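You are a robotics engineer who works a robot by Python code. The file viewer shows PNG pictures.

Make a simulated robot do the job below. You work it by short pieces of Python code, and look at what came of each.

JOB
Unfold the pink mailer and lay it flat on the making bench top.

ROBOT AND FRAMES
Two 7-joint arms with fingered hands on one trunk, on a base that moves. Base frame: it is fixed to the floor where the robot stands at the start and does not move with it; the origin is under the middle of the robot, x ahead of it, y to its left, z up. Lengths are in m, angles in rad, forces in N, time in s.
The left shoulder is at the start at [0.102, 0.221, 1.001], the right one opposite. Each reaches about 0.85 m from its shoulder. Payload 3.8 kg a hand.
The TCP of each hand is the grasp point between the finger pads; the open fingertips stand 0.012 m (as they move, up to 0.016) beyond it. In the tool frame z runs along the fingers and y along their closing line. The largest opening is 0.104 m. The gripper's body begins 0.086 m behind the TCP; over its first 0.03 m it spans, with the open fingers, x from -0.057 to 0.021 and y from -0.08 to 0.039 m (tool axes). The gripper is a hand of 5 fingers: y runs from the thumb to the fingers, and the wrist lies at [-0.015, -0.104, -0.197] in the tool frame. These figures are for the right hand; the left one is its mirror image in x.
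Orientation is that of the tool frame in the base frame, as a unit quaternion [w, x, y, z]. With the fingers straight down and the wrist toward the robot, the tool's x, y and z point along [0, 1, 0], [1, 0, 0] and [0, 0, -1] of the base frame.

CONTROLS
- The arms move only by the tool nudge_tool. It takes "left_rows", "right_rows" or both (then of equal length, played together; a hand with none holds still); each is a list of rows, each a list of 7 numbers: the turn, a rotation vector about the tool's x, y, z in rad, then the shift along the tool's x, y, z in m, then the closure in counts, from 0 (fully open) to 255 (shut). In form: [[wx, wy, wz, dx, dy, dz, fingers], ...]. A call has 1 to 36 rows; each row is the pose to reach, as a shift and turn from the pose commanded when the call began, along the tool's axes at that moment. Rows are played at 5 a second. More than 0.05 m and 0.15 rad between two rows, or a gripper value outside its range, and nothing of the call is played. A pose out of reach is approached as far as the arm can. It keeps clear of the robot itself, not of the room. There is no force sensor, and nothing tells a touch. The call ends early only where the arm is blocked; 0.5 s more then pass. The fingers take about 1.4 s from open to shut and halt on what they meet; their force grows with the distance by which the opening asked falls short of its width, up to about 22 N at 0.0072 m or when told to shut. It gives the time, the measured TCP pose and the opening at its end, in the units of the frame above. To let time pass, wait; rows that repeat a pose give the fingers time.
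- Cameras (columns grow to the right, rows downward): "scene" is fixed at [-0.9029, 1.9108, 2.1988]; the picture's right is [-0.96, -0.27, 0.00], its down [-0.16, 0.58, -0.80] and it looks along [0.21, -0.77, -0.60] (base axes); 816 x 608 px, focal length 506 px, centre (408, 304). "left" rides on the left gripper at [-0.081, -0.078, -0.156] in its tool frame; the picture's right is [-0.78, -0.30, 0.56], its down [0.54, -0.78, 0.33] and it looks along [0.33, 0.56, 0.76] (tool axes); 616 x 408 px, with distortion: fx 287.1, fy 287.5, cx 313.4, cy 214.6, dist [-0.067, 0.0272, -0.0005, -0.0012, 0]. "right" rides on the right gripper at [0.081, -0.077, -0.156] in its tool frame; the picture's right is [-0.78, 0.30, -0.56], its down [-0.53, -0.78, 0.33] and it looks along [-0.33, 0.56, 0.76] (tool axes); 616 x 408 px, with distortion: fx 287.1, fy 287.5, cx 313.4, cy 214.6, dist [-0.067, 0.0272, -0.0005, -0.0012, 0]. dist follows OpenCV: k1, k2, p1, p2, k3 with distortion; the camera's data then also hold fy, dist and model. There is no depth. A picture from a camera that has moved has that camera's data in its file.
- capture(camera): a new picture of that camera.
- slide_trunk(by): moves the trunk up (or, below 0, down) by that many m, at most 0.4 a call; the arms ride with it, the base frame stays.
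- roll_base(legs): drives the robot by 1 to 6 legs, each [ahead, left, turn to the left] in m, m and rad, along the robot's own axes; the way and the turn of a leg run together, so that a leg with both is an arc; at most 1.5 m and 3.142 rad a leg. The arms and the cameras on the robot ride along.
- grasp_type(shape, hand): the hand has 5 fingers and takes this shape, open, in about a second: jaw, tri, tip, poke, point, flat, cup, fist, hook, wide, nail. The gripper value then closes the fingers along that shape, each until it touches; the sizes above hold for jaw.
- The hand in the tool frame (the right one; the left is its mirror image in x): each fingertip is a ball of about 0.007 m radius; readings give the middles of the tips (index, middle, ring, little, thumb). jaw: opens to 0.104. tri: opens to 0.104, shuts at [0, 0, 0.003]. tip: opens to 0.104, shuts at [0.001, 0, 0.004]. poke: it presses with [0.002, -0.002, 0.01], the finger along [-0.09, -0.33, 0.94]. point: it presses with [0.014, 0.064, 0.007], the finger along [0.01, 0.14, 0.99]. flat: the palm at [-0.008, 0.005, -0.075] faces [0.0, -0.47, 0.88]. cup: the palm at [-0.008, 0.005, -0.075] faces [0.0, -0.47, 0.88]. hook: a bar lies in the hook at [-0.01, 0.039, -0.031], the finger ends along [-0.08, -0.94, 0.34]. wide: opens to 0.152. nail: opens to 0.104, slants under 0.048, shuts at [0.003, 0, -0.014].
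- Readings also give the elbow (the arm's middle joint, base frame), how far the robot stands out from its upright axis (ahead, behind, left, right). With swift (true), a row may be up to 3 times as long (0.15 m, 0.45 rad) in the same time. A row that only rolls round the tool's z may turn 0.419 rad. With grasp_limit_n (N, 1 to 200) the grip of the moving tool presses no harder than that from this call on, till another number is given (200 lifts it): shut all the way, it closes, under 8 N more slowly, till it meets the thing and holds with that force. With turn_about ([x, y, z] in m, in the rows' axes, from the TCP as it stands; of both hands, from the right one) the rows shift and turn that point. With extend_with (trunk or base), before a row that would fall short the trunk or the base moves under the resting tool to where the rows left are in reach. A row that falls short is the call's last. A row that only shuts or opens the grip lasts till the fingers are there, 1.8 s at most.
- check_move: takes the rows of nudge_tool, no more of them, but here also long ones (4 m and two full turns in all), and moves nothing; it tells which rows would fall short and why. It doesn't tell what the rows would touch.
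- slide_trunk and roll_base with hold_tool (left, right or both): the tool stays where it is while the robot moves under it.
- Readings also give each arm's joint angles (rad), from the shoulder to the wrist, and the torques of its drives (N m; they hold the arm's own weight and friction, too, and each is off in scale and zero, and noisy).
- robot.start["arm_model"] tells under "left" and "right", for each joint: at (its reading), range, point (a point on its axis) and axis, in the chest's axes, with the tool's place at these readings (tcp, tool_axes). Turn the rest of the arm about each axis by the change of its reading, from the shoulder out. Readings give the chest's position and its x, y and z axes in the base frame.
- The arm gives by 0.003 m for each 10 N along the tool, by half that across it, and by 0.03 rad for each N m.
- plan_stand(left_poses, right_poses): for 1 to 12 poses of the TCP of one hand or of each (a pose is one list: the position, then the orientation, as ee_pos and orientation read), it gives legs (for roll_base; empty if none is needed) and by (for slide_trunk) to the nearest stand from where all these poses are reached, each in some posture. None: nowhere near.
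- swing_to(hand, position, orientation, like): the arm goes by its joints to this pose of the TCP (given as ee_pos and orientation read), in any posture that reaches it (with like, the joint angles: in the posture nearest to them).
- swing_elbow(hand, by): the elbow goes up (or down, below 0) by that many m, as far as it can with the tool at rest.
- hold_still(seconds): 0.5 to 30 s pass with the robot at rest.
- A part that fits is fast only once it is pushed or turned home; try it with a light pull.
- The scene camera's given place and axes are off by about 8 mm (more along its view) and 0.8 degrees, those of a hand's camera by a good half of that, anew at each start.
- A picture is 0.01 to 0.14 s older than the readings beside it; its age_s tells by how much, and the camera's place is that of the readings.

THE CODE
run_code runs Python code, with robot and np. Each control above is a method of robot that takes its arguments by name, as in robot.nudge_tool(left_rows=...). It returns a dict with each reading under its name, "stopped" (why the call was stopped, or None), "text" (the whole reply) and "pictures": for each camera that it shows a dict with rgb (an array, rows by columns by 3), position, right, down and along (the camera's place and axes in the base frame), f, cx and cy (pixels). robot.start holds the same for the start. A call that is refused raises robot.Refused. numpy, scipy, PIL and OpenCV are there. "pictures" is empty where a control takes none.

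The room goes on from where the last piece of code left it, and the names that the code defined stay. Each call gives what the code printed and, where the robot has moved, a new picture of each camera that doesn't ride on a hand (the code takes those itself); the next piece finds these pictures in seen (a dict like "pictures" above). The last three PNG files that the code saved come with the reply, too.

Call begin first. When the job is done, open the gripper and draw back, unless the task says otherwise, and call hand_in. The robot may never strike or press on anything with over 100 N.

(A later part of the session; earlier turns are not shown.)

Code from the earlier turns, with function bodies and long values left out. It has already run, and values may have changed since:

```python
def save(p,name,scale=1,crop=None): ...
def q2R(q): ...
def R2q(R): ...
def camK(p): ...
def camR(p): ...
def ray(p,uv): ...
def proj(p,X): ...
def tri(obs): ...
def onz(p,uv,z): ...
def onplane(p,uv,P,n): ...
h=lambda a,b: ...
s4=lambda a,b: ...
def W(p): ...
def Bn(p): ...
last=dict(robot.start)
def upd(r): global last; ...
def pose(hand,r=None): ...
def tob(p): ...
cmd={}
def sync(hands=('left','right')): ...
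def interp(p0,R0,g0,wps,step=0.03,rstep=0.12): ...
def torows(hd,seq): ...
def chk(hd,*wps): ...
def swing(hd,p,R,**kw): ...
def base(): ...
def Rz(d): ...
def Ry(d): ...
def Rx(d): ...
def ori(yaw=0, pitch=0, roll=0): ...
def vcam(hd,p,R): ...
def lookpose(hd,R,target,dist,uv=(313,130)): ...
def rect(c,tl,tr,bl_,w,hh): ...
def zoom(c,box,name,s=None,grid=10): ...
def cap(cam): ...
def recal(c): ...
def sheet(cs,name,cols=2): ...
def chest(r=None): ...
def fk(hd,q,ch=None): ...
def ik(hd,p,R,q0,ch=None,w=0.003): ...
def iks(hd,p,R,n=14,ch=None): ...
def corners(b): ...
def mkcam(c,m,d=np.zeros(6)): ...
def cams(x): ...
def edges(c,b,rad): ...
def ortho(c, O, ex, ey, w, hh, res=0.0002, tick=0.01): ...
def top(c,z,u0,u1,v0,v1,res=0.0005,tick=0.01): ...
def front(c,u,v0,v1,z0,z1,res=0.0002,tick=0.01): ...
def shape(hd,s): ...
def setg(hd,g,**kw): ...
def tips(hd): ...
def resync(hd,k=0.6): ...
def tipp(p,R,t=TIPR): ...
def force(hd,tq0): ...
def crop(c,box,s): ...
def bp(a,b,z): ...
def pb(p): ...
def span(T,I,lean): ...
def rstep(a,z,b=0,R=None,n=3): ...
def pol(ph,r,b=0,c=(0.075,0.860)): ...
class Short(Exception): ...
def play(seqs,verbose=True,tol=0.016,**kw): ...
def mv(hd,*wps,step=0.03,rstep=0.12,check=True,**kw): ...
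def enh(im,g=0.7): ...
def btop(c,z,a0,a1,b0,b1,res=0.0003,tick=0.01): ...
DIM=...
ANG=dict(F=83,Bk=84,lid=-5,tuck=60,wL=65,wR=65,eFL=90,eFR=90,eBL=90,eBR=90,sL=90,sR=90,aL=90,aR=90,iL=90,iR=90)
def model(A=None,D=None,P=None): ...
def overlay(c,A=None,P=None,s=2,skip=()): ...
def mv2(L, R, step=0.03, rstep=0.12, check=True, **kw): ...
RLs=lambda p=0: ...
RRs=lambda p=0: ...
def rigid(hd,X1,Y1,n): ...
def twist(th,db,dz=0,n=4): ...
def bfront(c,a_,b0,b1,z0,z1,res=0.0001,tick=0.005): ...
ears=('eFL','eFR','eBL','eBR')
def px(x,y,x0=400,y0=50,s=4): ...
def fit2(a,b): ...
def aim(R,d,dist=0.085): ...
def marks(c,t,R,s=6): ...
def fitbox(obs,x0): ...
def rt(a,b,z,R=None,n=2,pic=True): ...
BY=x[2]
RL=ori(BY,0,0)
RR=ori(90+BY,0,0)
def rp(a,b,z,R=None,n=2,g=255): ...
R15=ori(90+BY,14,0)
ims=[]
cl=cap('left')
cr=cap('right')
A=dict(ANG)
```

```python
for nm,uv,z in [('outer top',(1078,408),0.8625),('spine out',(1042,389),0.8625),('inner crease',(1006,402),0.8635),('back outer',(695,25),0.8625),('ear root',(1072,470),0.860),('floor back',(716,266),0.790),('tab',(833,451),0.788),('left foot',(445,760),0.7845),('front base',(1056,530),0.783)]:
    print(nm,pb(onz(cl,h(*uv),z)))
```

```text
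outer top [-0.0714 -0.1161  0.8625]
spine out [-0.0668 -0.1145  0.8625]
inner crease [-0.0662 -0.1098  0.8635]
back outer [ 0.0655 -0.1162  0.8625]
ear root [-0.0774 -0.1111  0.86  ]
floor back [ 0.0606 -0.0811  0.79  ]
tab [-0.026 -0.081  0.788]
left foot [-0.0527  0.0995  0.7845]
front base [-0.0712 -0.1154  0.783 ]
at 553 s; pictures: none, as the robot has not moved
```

```python
BX=bp(-0.002,-0.0025,0); 
mv('right',(bp(-0.015,-0.185,0.93),RR,190),verbose=False)
shape('right','point')
R10=ori(90+BY,5,0)
ims=[]
rt(-0.022,-0.092,0.89,R10,n=4,pic=False); rt(-0.022,-0.092,0.8635,R10,n=3,pic=False); tr0=np.array(last['right_joint torques'])
pl=cmd['left'][0].copy(); pl[2]=0.772; mv('left',(pl,RL,255,3),tol=0.035,verbose=False)
for b,z in [(-0.099,0.8635),(-0.104,0.8635),(-0.109,0.864),(-0.114,0.8655),(-0.119,0.867),(-0.124,0.8685)]: rt(-0.022,b,z,R10)
sheet([crop(c,(350,80,590,290),2.5) for c in ims],'a.png',3)
```

```text
(-0.022, -0.092, 0.89) tip [-0.022  -0.0927  0.8875] tcp err [-0.0001 -0.0009 -0.0021] F [-1.2  0.4 -0.5] L [ 1.5 -2.5 14.3]
(-0.022, -0.092, 0.8635) tip [-0.0218 -0.0912  0.862 ] tcp err [ 0.0001  0.0006 -0.0011] F [-1.4  0.2 -0.8] L [ 1.7 -2.5 14.4]
(-0.022, -0.099, 0.8635) tip [-0.0221 -0.0986  0.8632] tcp err [0.     0.0003 0.0003] F [-1.5 -0.3  1.4] L [ 1.9  1.6 35.2]
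(-0.022, -0.104, 0.8635) tip [-0.0221 -0.1002  0.8635] tcp err [-0.0004  0.0012 -0.001 ] F [ 1.   3.3 -0.3] L [ 1.1  1.5 35.9]
(-0.022, -0.109, 0.864) tip [-0.0227 -0.1015  0.8651] tcp err [ 0.0004  0.003  -0.0006] F [0.5 7.4 0.5] L [ 2.8 -0.5 33.6]
(-0.022, -0.114, 0.8655) tip [-0.0217 -0.1092  0.8692] tcp err [0.     0.0029 0.0026] F [-0.4  7.9  6.3] L [ 2.2 -0.1 34.2]
(-0.022, -0.119, 0.867) tip [-0.0219 -0.1215  0.87  ] tcp err [0.0002 0.0027 0.0045] F [-0.7  4.6  9.2] L [ 4.1 -0.5 33.4]
(-0.022, -0.124, 0.8685) tip [-0.0206 -0.1321  0.8687] tcp err [ 0.001  -0.0007  0.0039] F [-0.8  2.1  6.5] L [ 2.   1.4 35.2]
at 565 s; pictures: scene, a.png
```

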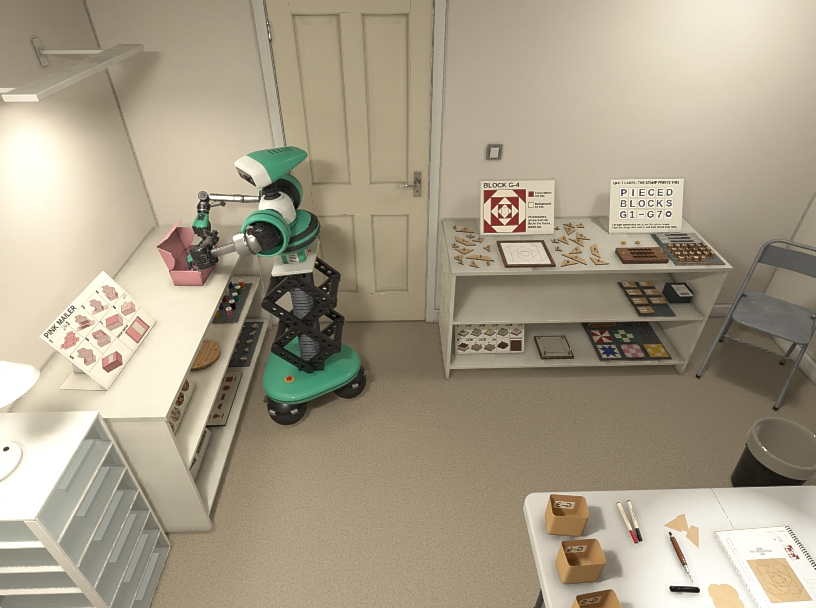

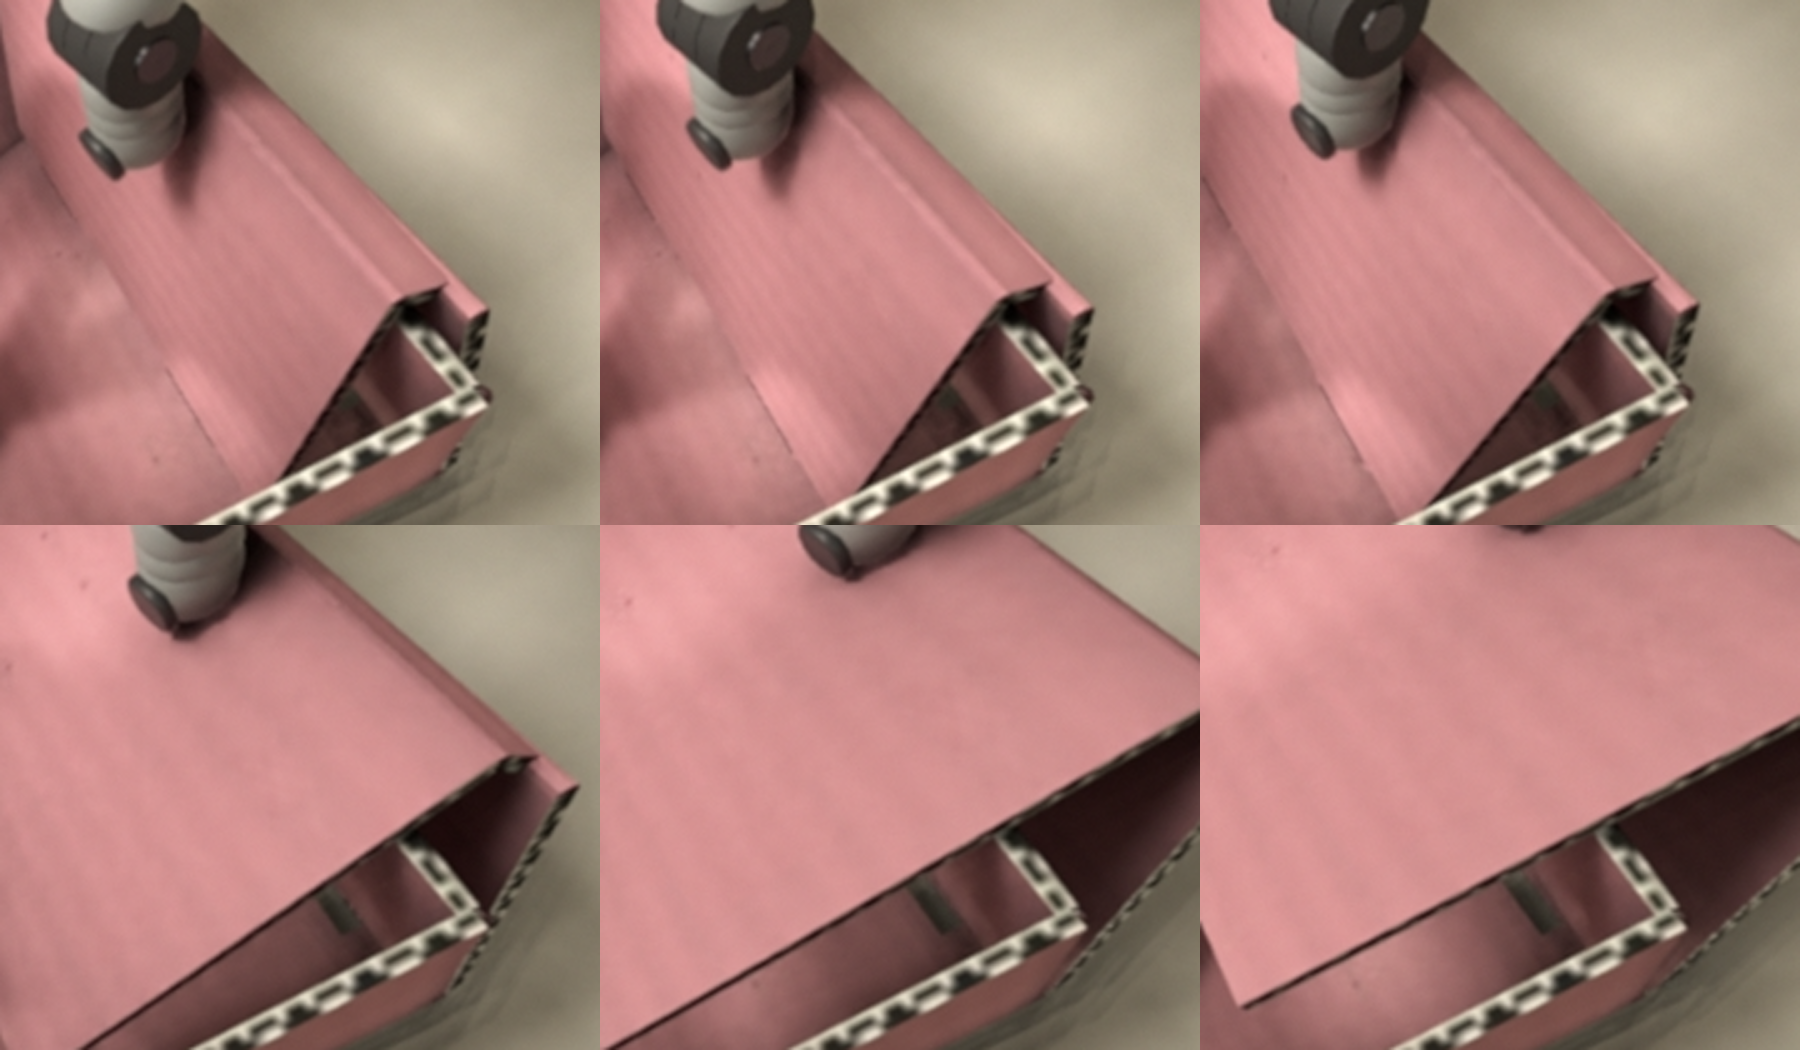

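```python
pl[2]=0.787; mv('left',(pl,RL,255,3),tol=0.035,verbose=False)
cl=cap('left'); cr=cap('right')
A=dict(ANG); A['sR']=72; A['aR']=50; A['iR']=50
save(overlay(cl,A,None,skip=ears),'a.png'); save(overlay(cr,A,None,skip=ears),'b.png')
```

```text
at 566 s; pictures: scene, a.png, b.png
```

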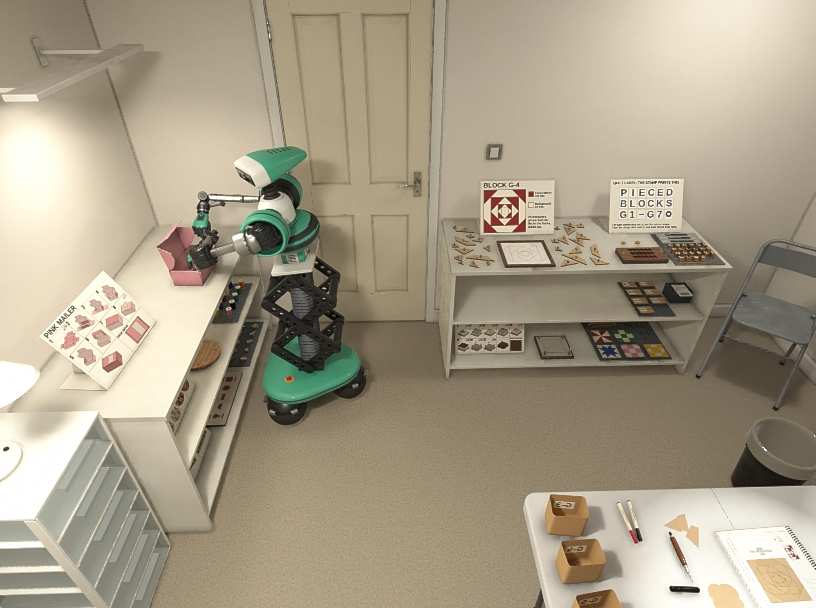

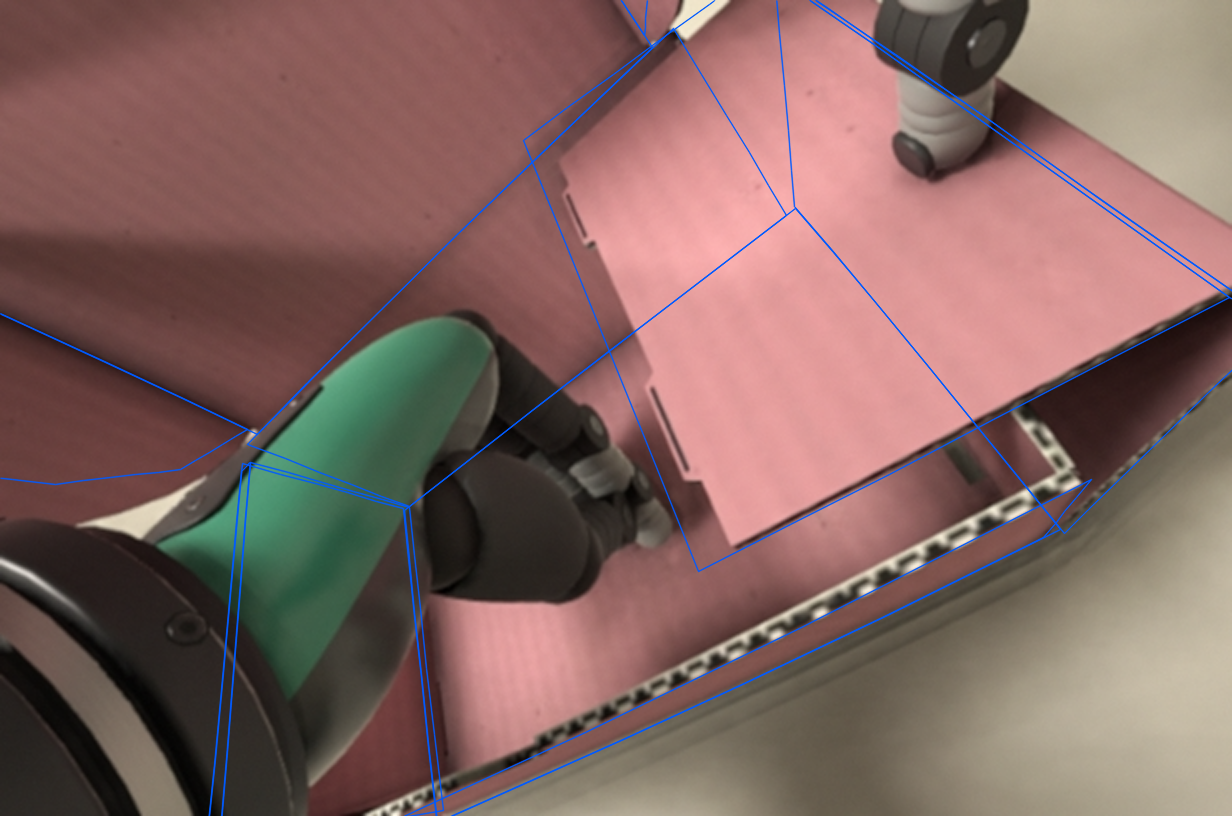

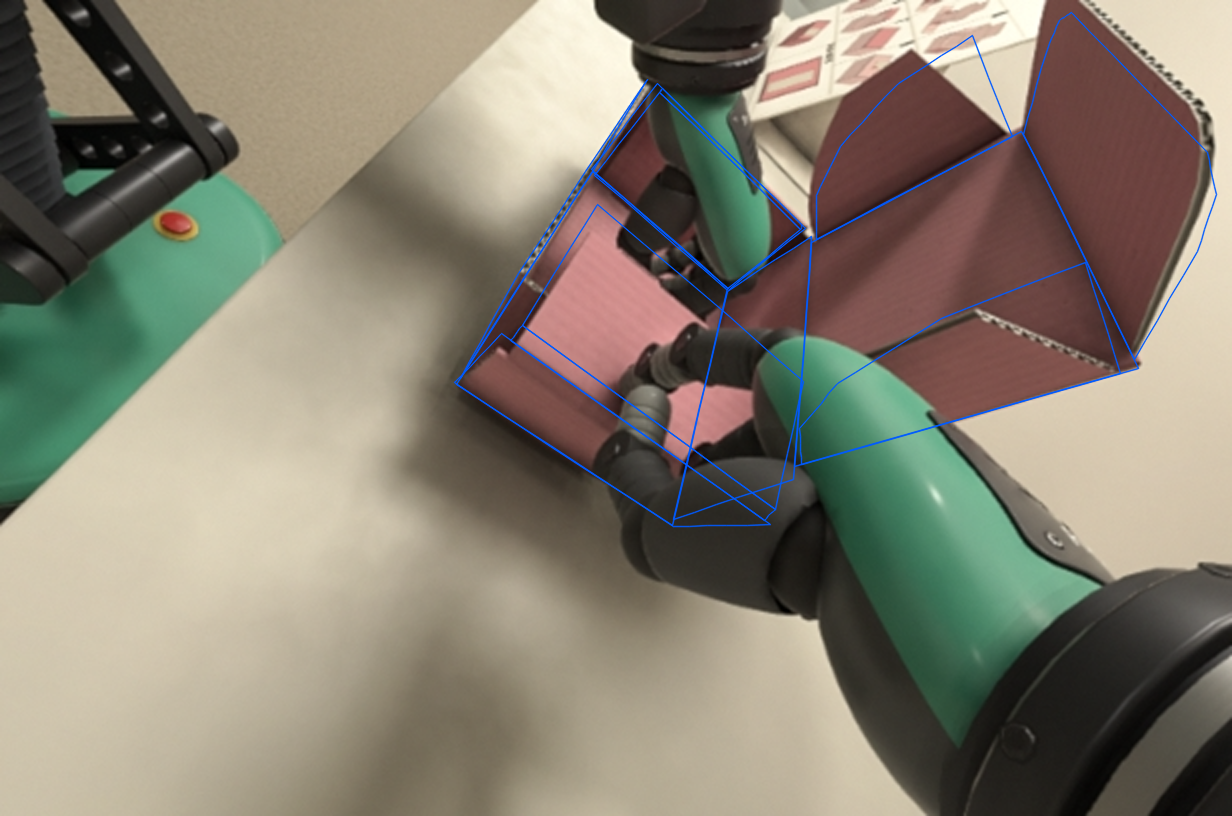

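```python
HB=np.array([-0.1125,0.7833])
def rim(ang): return HB+0.0785*np.array([-np.cos(np.radians(ang)),np.sin(np.radians(ang))])
def ballpos(ang,s=0.010):
    r=rim(ang); e=np.array([-0.1095,0.861])
    d=e-r; d/=np.linalg.norm(d)
    for _ in range(3):
        sp=(d+np.array([-np.cos(np.radians(ang)),np.sin(np.radians(ang))])); sp/=np.linalg.norm(sp); r2=r+0.006*sp; d=(e-r2)/np.linalg.norm(e-r2)
    n=np.array([-d[1],d[0]]); return r2+s*d+0.0075*n, np.degrees(np.arctan2(d[1],d[0]))
for a_ in [72,60,50,40,30]: print(a_,ballpos(a_))
print(pb(tips('right')[0]))
ims=[]
rt(-0.022,-0.138,0.866,R10,pic=False)
for a_ in [60,50,40]:
    (b,z),_=ballpos(a_); rt(-0.022,b,z-0.002,R10,pic=False); ims+= [cap('left'),cap('right')]
sheet(ims,'a.png',2)
```

```text
72 (array([-0.1226,  0.8695]), np.float64(-4.089852596498899))
60 (array([-0.1399,  0.8652]), np.float64(6.297618467158388))
50 (array([-0.153 ,  0.8587]), np.float64(12.972361823216525))
40 (array([-0.1645,  0.85  ]), np.float64(18.983145422288665))
30 (array([-0.1742,  0.8395]), np.float64(24.657561736459318))
[-0.0191 -0.1274  0.8694]
(-0.022, -0.138, 0.866) tip [-0.0199 -0.1356  0.8692] tcp err [ 0.0011 -0.0015  0.0008] F [0.9 1.2 3.4] L [-0.3 -1.7 13.3]
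(-0.022, np.float64(-0.13992351608926476), np.float64(0.8631880259349017)) tip [-0.0206 -0.1391  0.8664] tcp err [ 0.0013 -0.0004  0.0024] F [0.8 0.7 8.1] L [ 1.2 -2.7 11.8]
(-0.022, np.float64(-0.15299267454502222), np.float64(0.8566774451326794)) tip [-0.019  -0.1558  0.8579] tcp err [0.0024 0.0001 0.0018] F [0.8 0.5 5.6] L [ 0.6 -1.6 12.8]
(-0.022, np.float64(-0.16452385185563423), np.float64(0.8480032239835159)) tip [-0.0196 -0.1685  0.8489] tcp err [ 0.0016 -0.0009  0.0016] F [ 0.3 -1.2  5.1] L [ 0.5 -1.2 13.7]
at 570 s; pictures: scene, a.png
```

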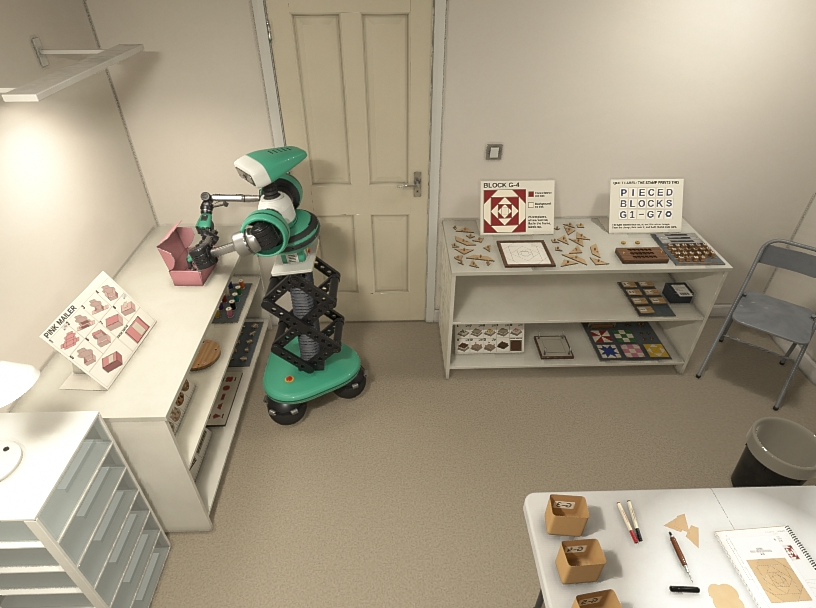

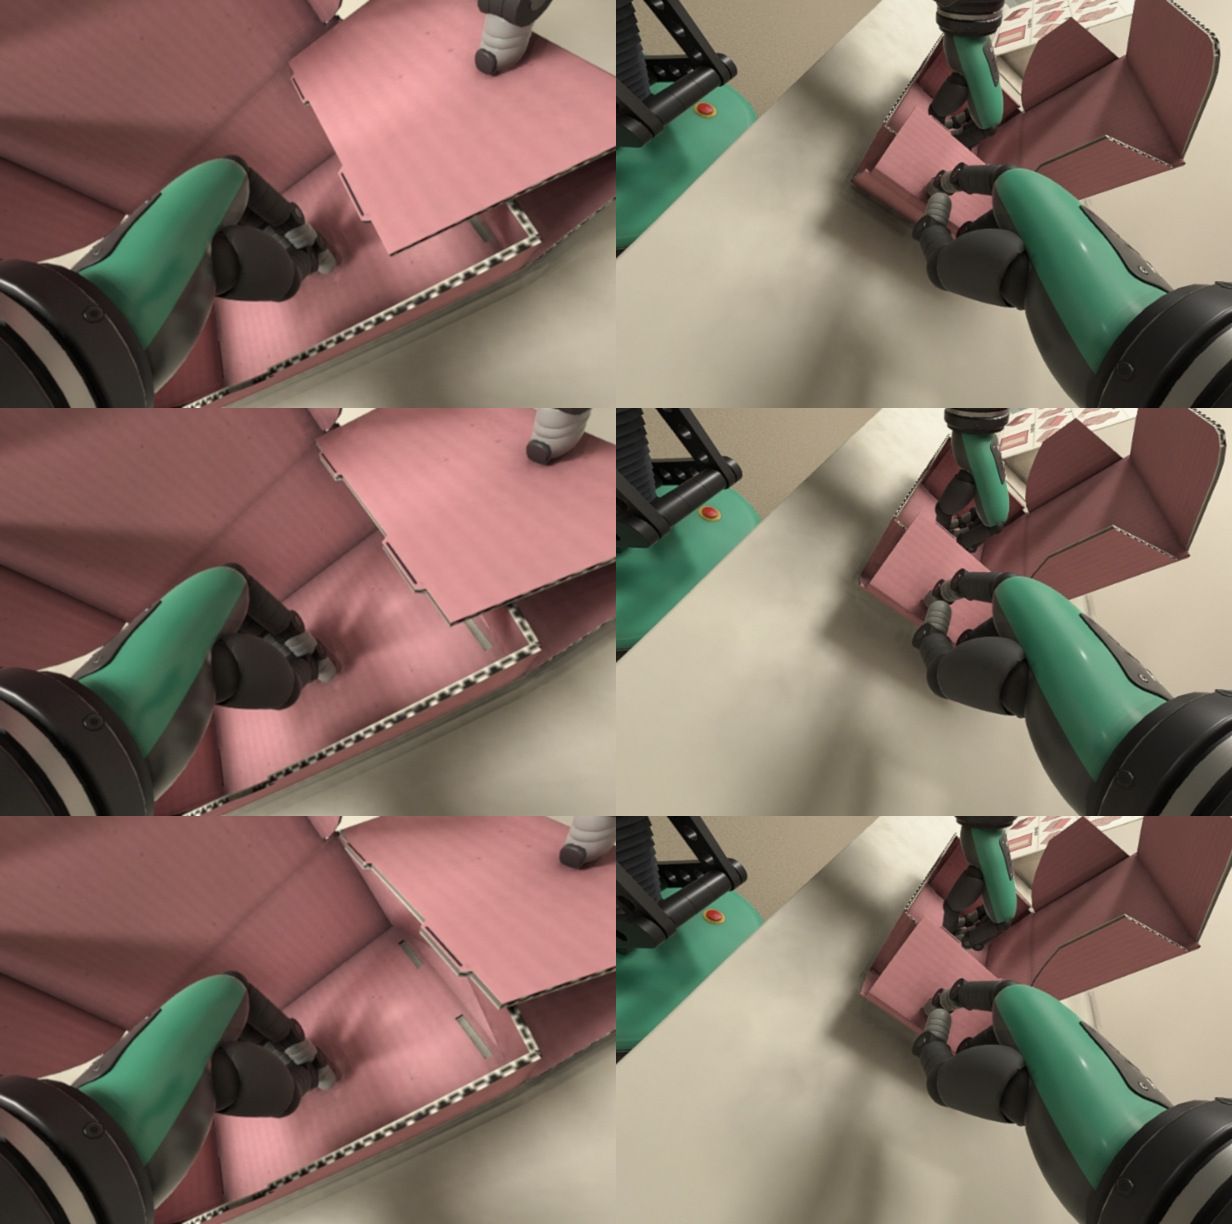

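```python
def ballpos2(ang,inter=55,s=0.012):
    r=rim(ang); w=180-ang                      # direction of outer wall, angle from +b
    sp=np.radians(w-(180-inter)/2); d=np.radians(w-(180-inter))
    r2=r+0.006*np.array([np.cos(sp),np.sin(sp)]); dv=np.array([np.cos(d),np.sin(d)]); n=np.array([-dv[1],dv[0]])
    return r2+s*dv+0.0075*n
ims=[]
for a_ in [30,20,10]:
    b,z=ballpos2(a_); rt(-0.022,b,z-0.001,R10,pic=False); ims+= [cap('left'),cap('right')]
rt(-0.022,b-0.03,z+0.04,R10,n=4,pic=False); rt(-0.03,b-0.03,z+0.10,R10,n=3,pic=False); ims+= [cap('left'),cap('right')]
sheet(ims,'a.png',2)
```

```text
(-0.022, np.float64(-0.17251522139150186), np.float64(0.8394130168731545)) tip [-0.0208 -0.1751  0.8415] tcp err [ 0.0006 -0.0019  0.0022] F [ 1.6 -1.4  4.8] L [ 1.1 -2.1 12.9]
(-0.022, np.float64(-0.18152102662617906), np.float64(0.8281238079876879)) tip [-0.0208 -0.1845  0.8264] tcp err [ 0.0006 -0.0023 -0.0014] F [ 1.5 -1.1  2.2] L [ 0.3 -1.4 13.2]
(-0.022, np.float64(-0.1884296628931445), np.float64(0.815442265884481)) tip [-0.0218 -0.1891  0.8132] tcp err [-0.     -0.0008 -0.0009] F [ 3.3  2.  -0.9] L [ 0.5 -2.1 12.9]
(-0.022, np.float64(-0.2184296628931445), np.float64(0.856442265884481)) tip [-0.0207 -0.2179  0.8557] tcp err [0.0012 0.0004 0.0006] F [ 1.7  1.8 -0. ] L [ 1.1 -2.3 12.6]
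(-0.03, np.float64(-0.2184296628931445), np.float64(0.916442265884481)) tip [-0.0294 -0.2193  0.9146] tcp err [ 0.0004 -0.001  -0.0004] F [1.6 2.6 0.4] L [ 0.6 -1.9 13.1]
at 575 s; pictures: scene, a.png
```

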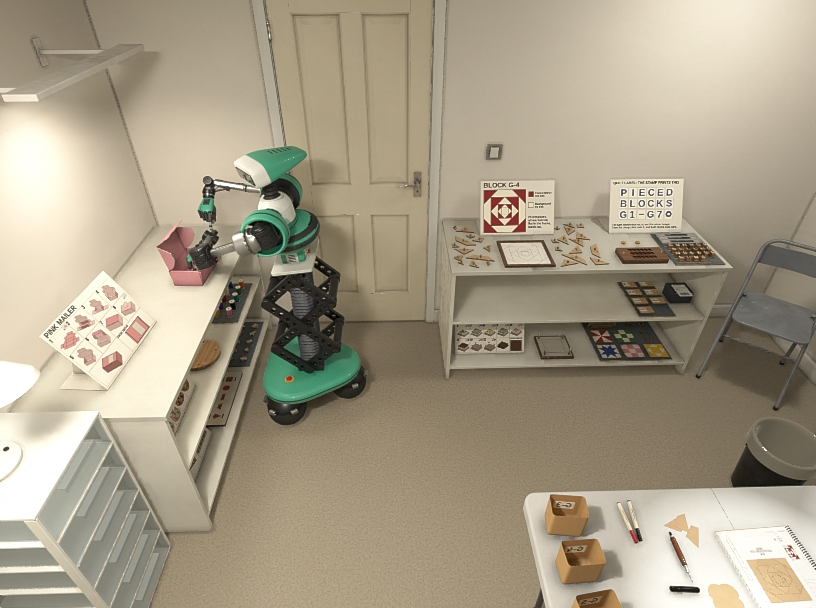

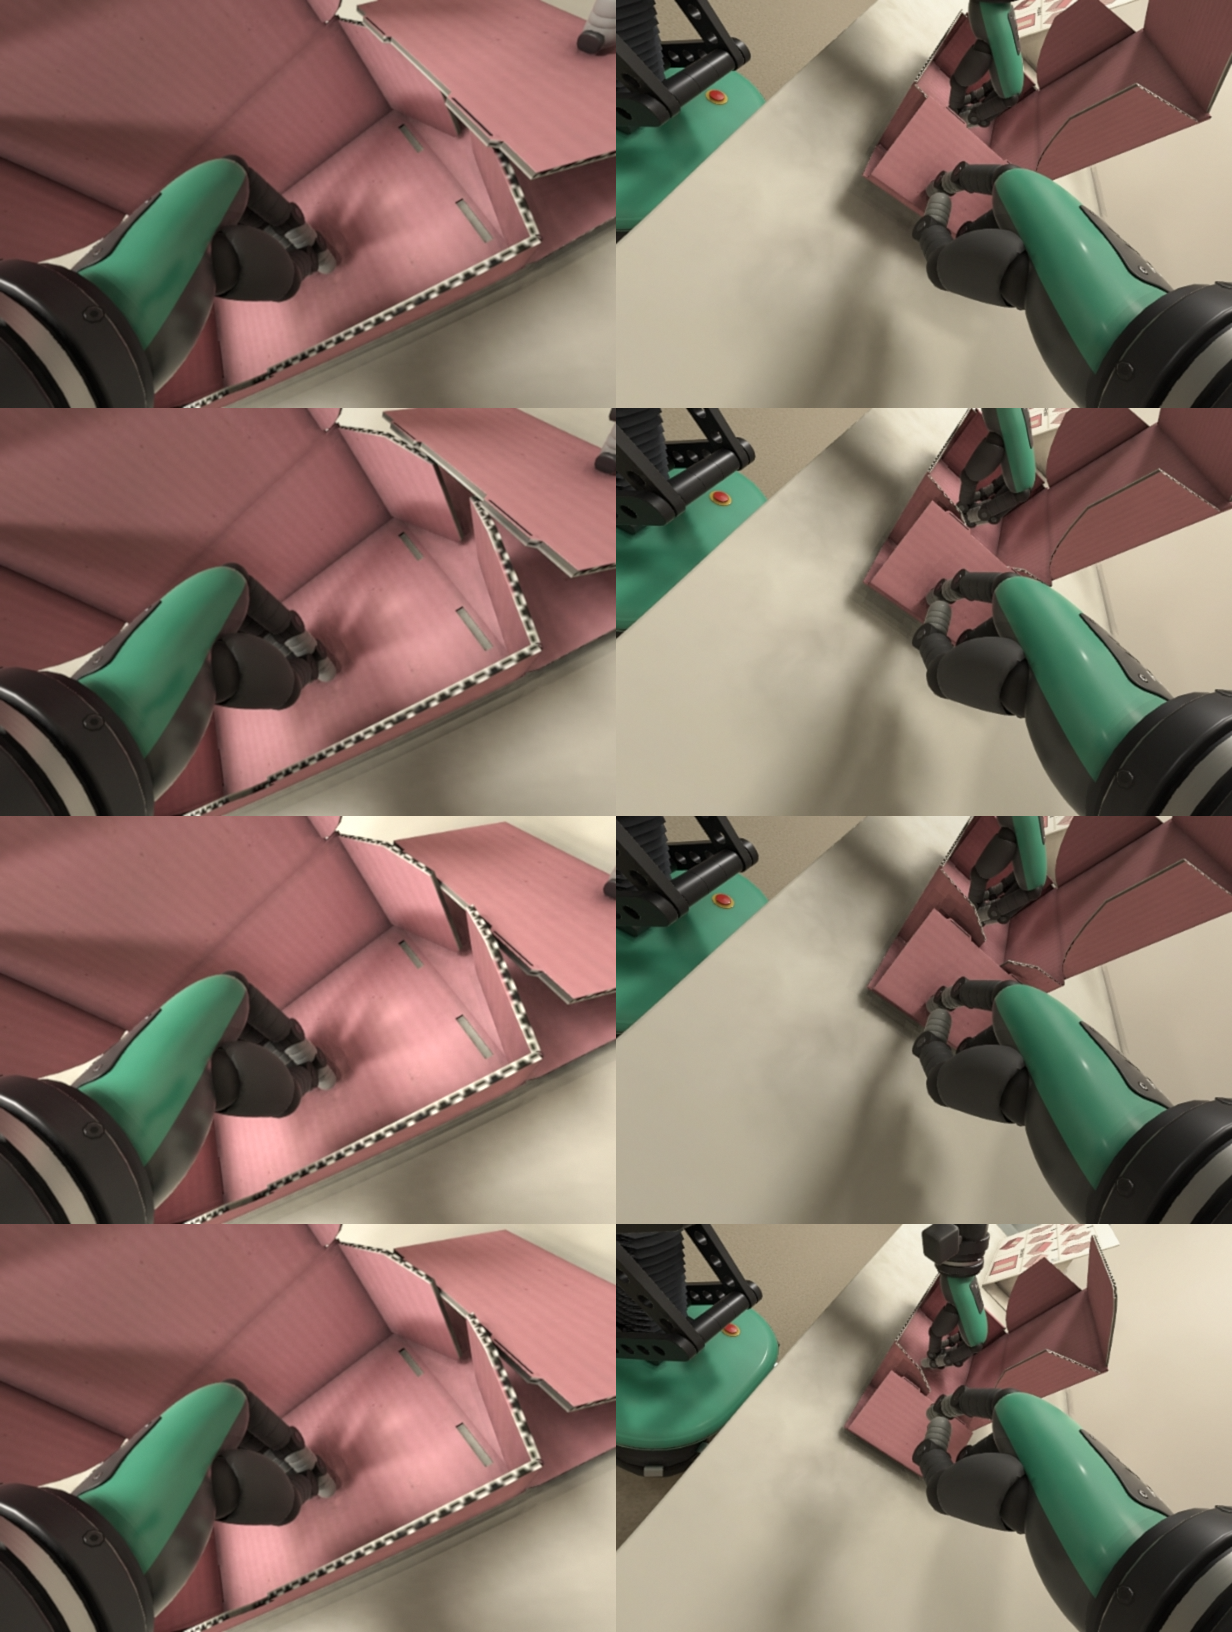

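```python
DIM['hi']=0.072; DIM['ai']=0.064; DIM['sp']=0.006
cl,cr=ims[-2:]
A=dict(ANG); A.update(sR=10,aR=64,iR=64,eFR=78,eBR=78)
save(overlay(cl,A,None,s=3,skip=('eFL','eBL'))[0:800,900:1848],'a.png'); save(overlay(cr,A,None,s=4,skip=('eFL','eBL'))[350:1150,800:1800],'b.png')
```

```text
at 575 s; pictures: a.png, b.png
```

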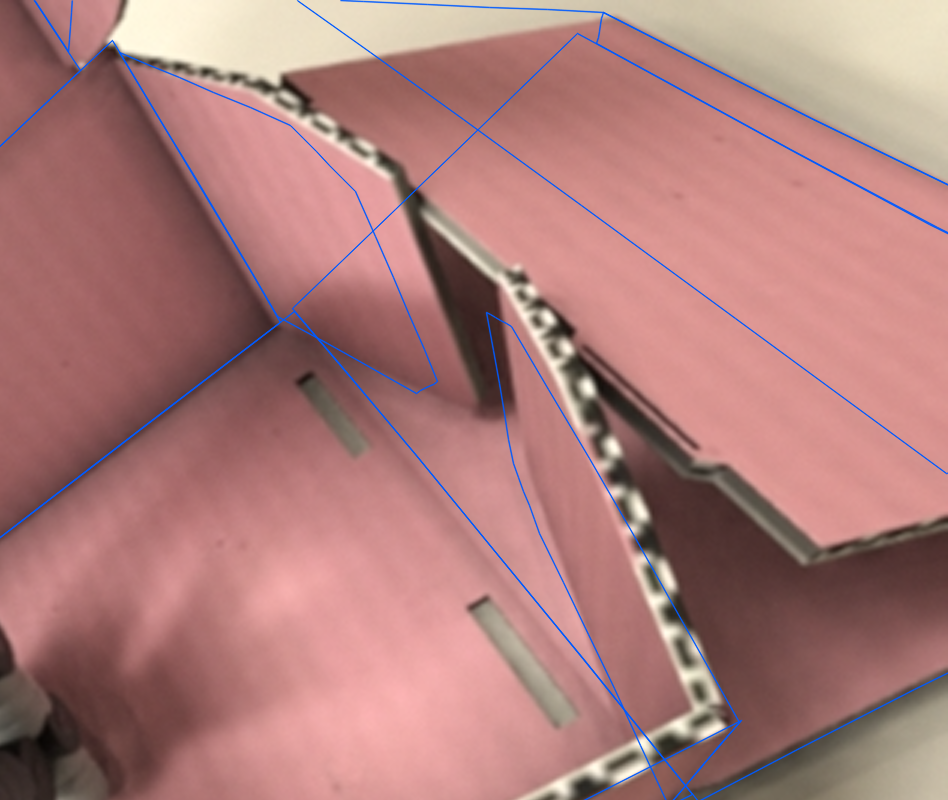

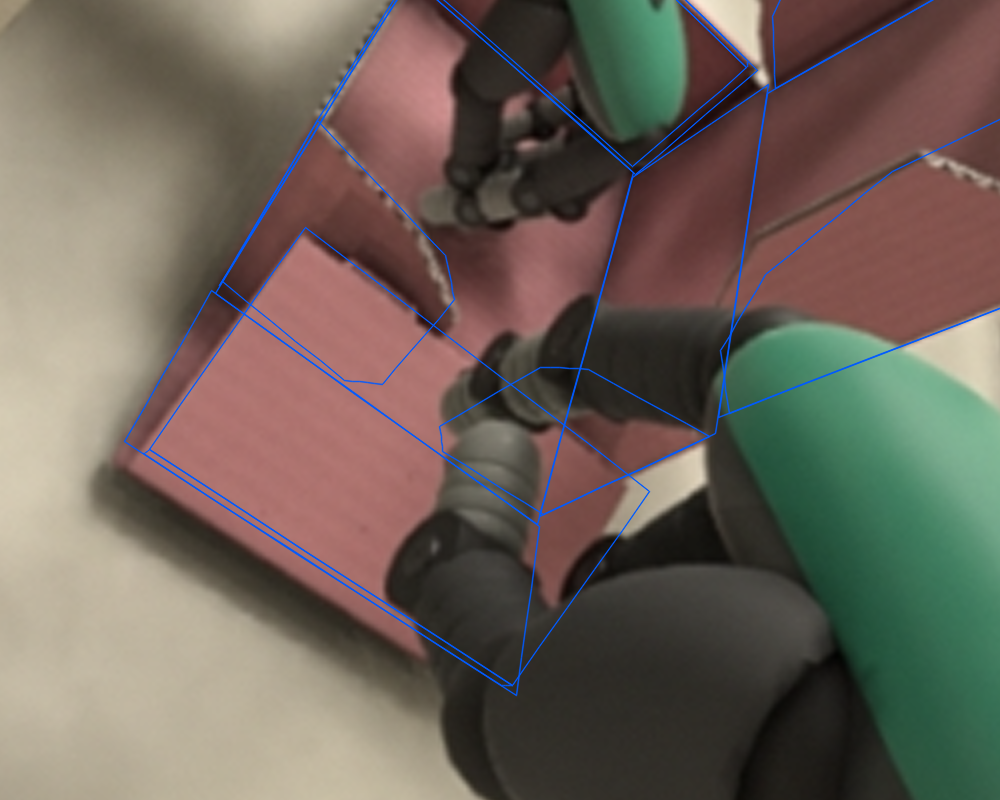

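```python
L=lambda x,y:((x+900+0.5)/3-0.5,(y+0.5)/3-0.5); R_=lambda x,y:((x+800+0.5)/4-0.5,(y+350+0.5)/4-0.5)
for nm,a_,b_ in [('tip front',L(818,548),R_(305,231)),('ear far',L(515,275),R_(452,322)),('ear root',L(722,715),R_(322,124))]:
    r=tri([(cl,a_),(cr,b_)]); print(nm,r, pb(r[0] if isinstance(r,tuple) else r))
```

```text
tip front (array([ 0.6566, -0.2228,  0.8421]), [0.0, 0.0]) [-0.0619 -0.1292  0.8421]
ear far (array([ 0.7051, -0.2234,  0.8473]), [0.0002, 0.0002]) [-0.0135 -0.1277  0.8473]
ear root (array([ 0.6444, -0.2014,  0.8584]), [0.0004, 0.0004]) [-0.0751 -0.1084  0.8584]
at 575 s; pictures: none, as the robot has not moved
```

```python
R0r=ori(90+BY,0,0)
ims=[]
rt(-0.05,-0.14,0.885,R0r,n=4,pic=False); rt(-0.05,-0.135,0.854,R0r,n=2,pic=False); rt(-0.05,-0.116,0.854,R0r,n=3,pic=False); ims+=[cap('left'),cap('right')]
rt(-0.05,-0.116,0.830,R0r,n=4,pic=False); ims+=[cap('left'),cap('right')]
rt(-0.045,-0.135,0.838,R0r,n=3,pic=False); rt(-0.04,-0.155,0.847,R0r,n=3,pic=False); ims+=[cap('left'),cap('right')]
sheet(ims,'a.png',2)
```

```text
(-0.05, -0.14, 0.885) tip [-0.0515 -0.1402  0.8818] tcp err [-0.0016 -0.0001 -0.0015] F [-0.1  2.   2.6] L [ 0.3 -1.8 13.1]
(-0.05, -0.135, 0.854) tip [-0.0506 -0.1338  0.8519] tcp err [-0.0007  0.0013 -0.0007] F [2.3 2.8 0.5] L [ 0.2 -1.9 12.8]
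(-0.05, -0.116, 0.854) tip [-0.0509 -0.1192  0.8518] tcp err [-0.0003 -0.0008 -0.0011] F [ 0.2 -0.2  1.3] L [ 0.5 -1.7 13.3]
(-0.05, -0.116, 0.83) tip [-0.0514 -0.1167  0.8285] tcp err [-0.0016 -0.0006 -0.0002] F [2.2 1.  1.2] L [ 0.5 -1.5 13.8]
(-0.045, -0.135, 0.838) tip [-0.046  -0.1345  0.8359] tcp err [-0.0007 -0.0001 -0.0014] F [-0.1  1.7  1.2] L [ 0.2 -1.8 13.4]
(-0.04, -0.155, 0.847) tip [-0.0414 -0.1555  0.8437] tcp err [-0.0007 -0.0005 -0.0022] F [1.6 3.2 0.3] L [ 0.7 -2.1 12.9]
at 582 s; pictures: scene, a.png
```

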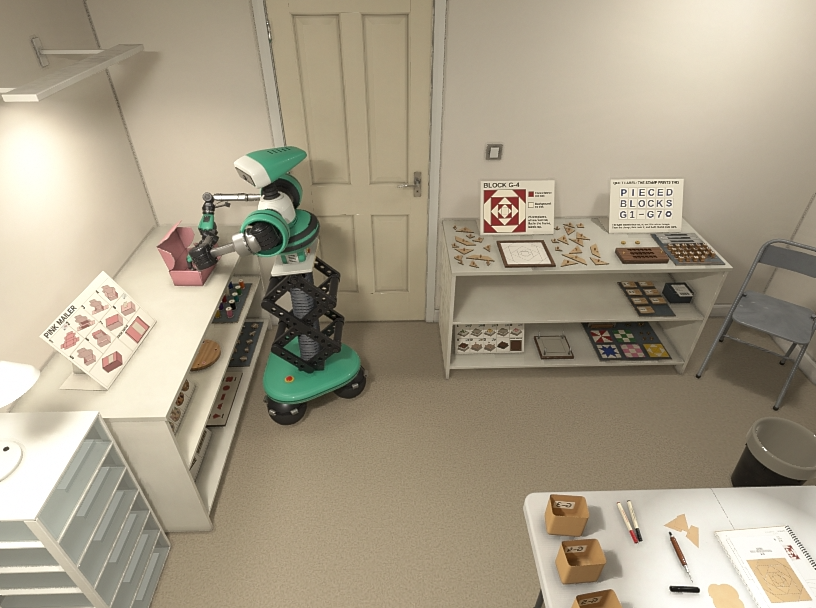

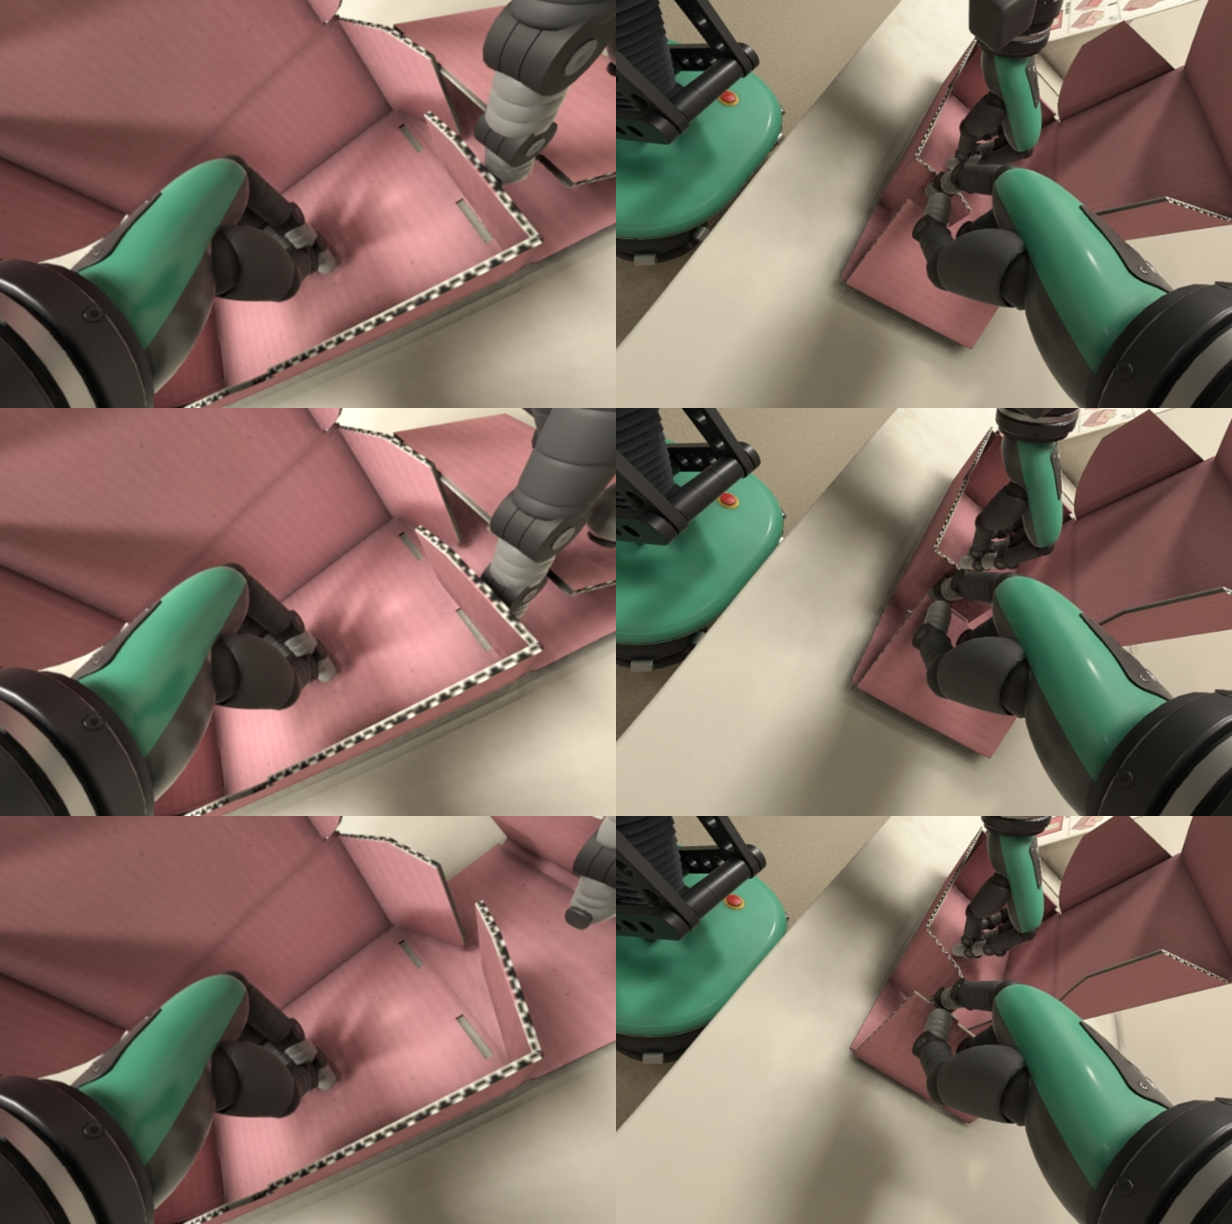

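```python
P_=np.array([-0.194,0.787])
def sw(beta,r=0.058,off=0.0078):
    t=np.radians(beta); return P_+r*np.array([np.cos(t),np.sin(t)])+off*np.array([np.sin(t),-np.cos(t)])
ims=[]
wps=[]
for be,yw,a_ in [(85,85,-0.035),(100,78,-0.03),(115,70,-0.025),(130,62,-0.02),(145,55,-0.02),(160,50,-0.02),(172,45,-0.02)]:
    b,z=sw(be); R=ori(yw+BY,0,0); wps.append((tipp(bp(a_,b,z+0.002),R),R,0,2))
mv('right',*wps[:4]); ims+=[cap('left'),cap('right')]
mv('right',*wps[4:]); ims+=[cap('left'),cap('right')]
print(pb(tips('right')[0]),Bn(last['right_elbow']))
sheet(ims,'a.png',2)
```

```text
right at [ 0.6744 -0.3817  0.8379] err [ 0.0001  0.0003 -0.    ] 0.003 w 0.0
right at [ 0.6554 -0.3991  0.8029] err [-0.0006 -0.0005 -0.0014] 0.005 w 0.0962
[-0.0224 -0.2524  0.8033] [ 0.2798 -0.4973  1.1144]
at 586 s; pictures: scene, a.png
```

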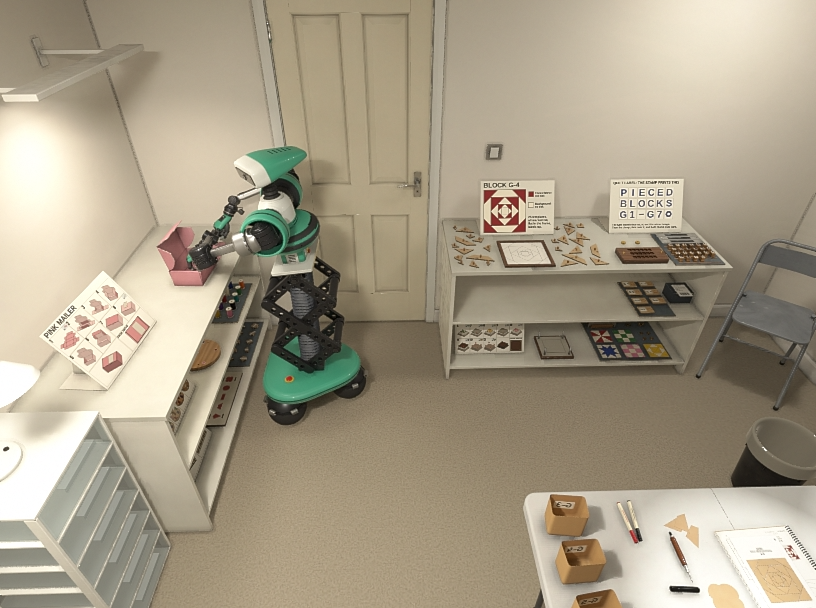

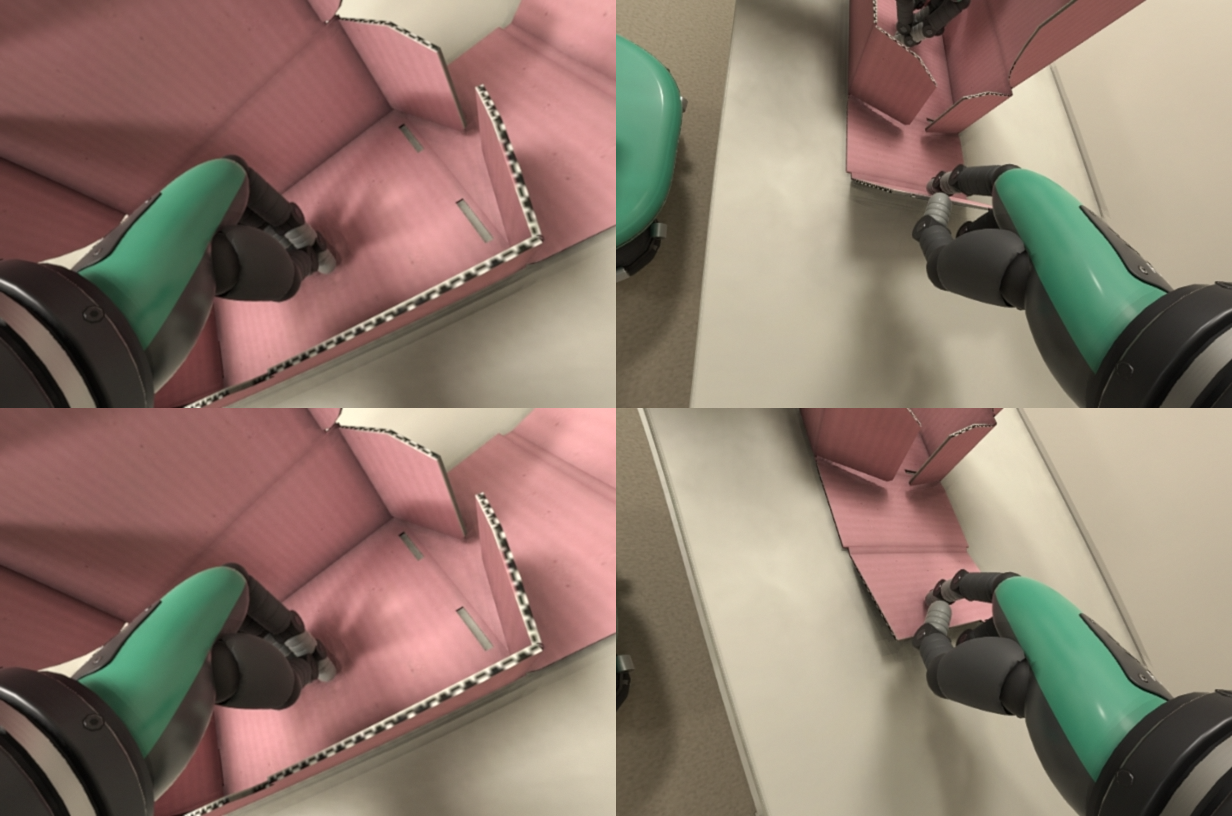

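```python
R45=ori(45+BY,0,0)
rt(-0.02,-0.252,0.7905,R45,n=3,pic=False); c0=cap('right')
rt(-0.02,-0.250,0.82,R45,n=4,pic=False); rt(-0.02,-0.25,0.89,R45,n=4,pic=False)
cl=cap('left'); cr=cap('right')
A=dict(ANG); A.update(sR=15,aR=10,iR=10,eFR=68,eBR=68)
save(overlay(cr,A,None,s=2,skip=('eFL','eBL')),'a.png'); A0=dict(A); A0.update(sR=0,aR=0,iR=0); save(overlay(c0,A0,None,s=2,skip=('eFL','eBL')),'b.png')
```

```text
(-0.02, -0.252, 0.7905) tip [-0.0208 -0.2527  0.7907] tcp err [ 0.     -0.0001  0.0009] F [11.9  9.6 -5.2] L [ 0.6 -1.6 13.4]
(-0.02, -0.25, 0.82) tip [-0.0214 -0.2497  0.8189] tcp err [-0.0006  0.0009 -0.0001] F [12.3 10.7 -5.3] L [-0.8 -0.1 14.5]
(-0.02, -0.25, 0.89) tip [-0.0196 -0.2495  0.8888] tcp err [ 0.0012  0.001  -0.0001] F [ 8.3 13.2 -4.1] L [ 1.1 -2.7 12.1]
at 589 s; pictures: scene, a.png, b.png
```

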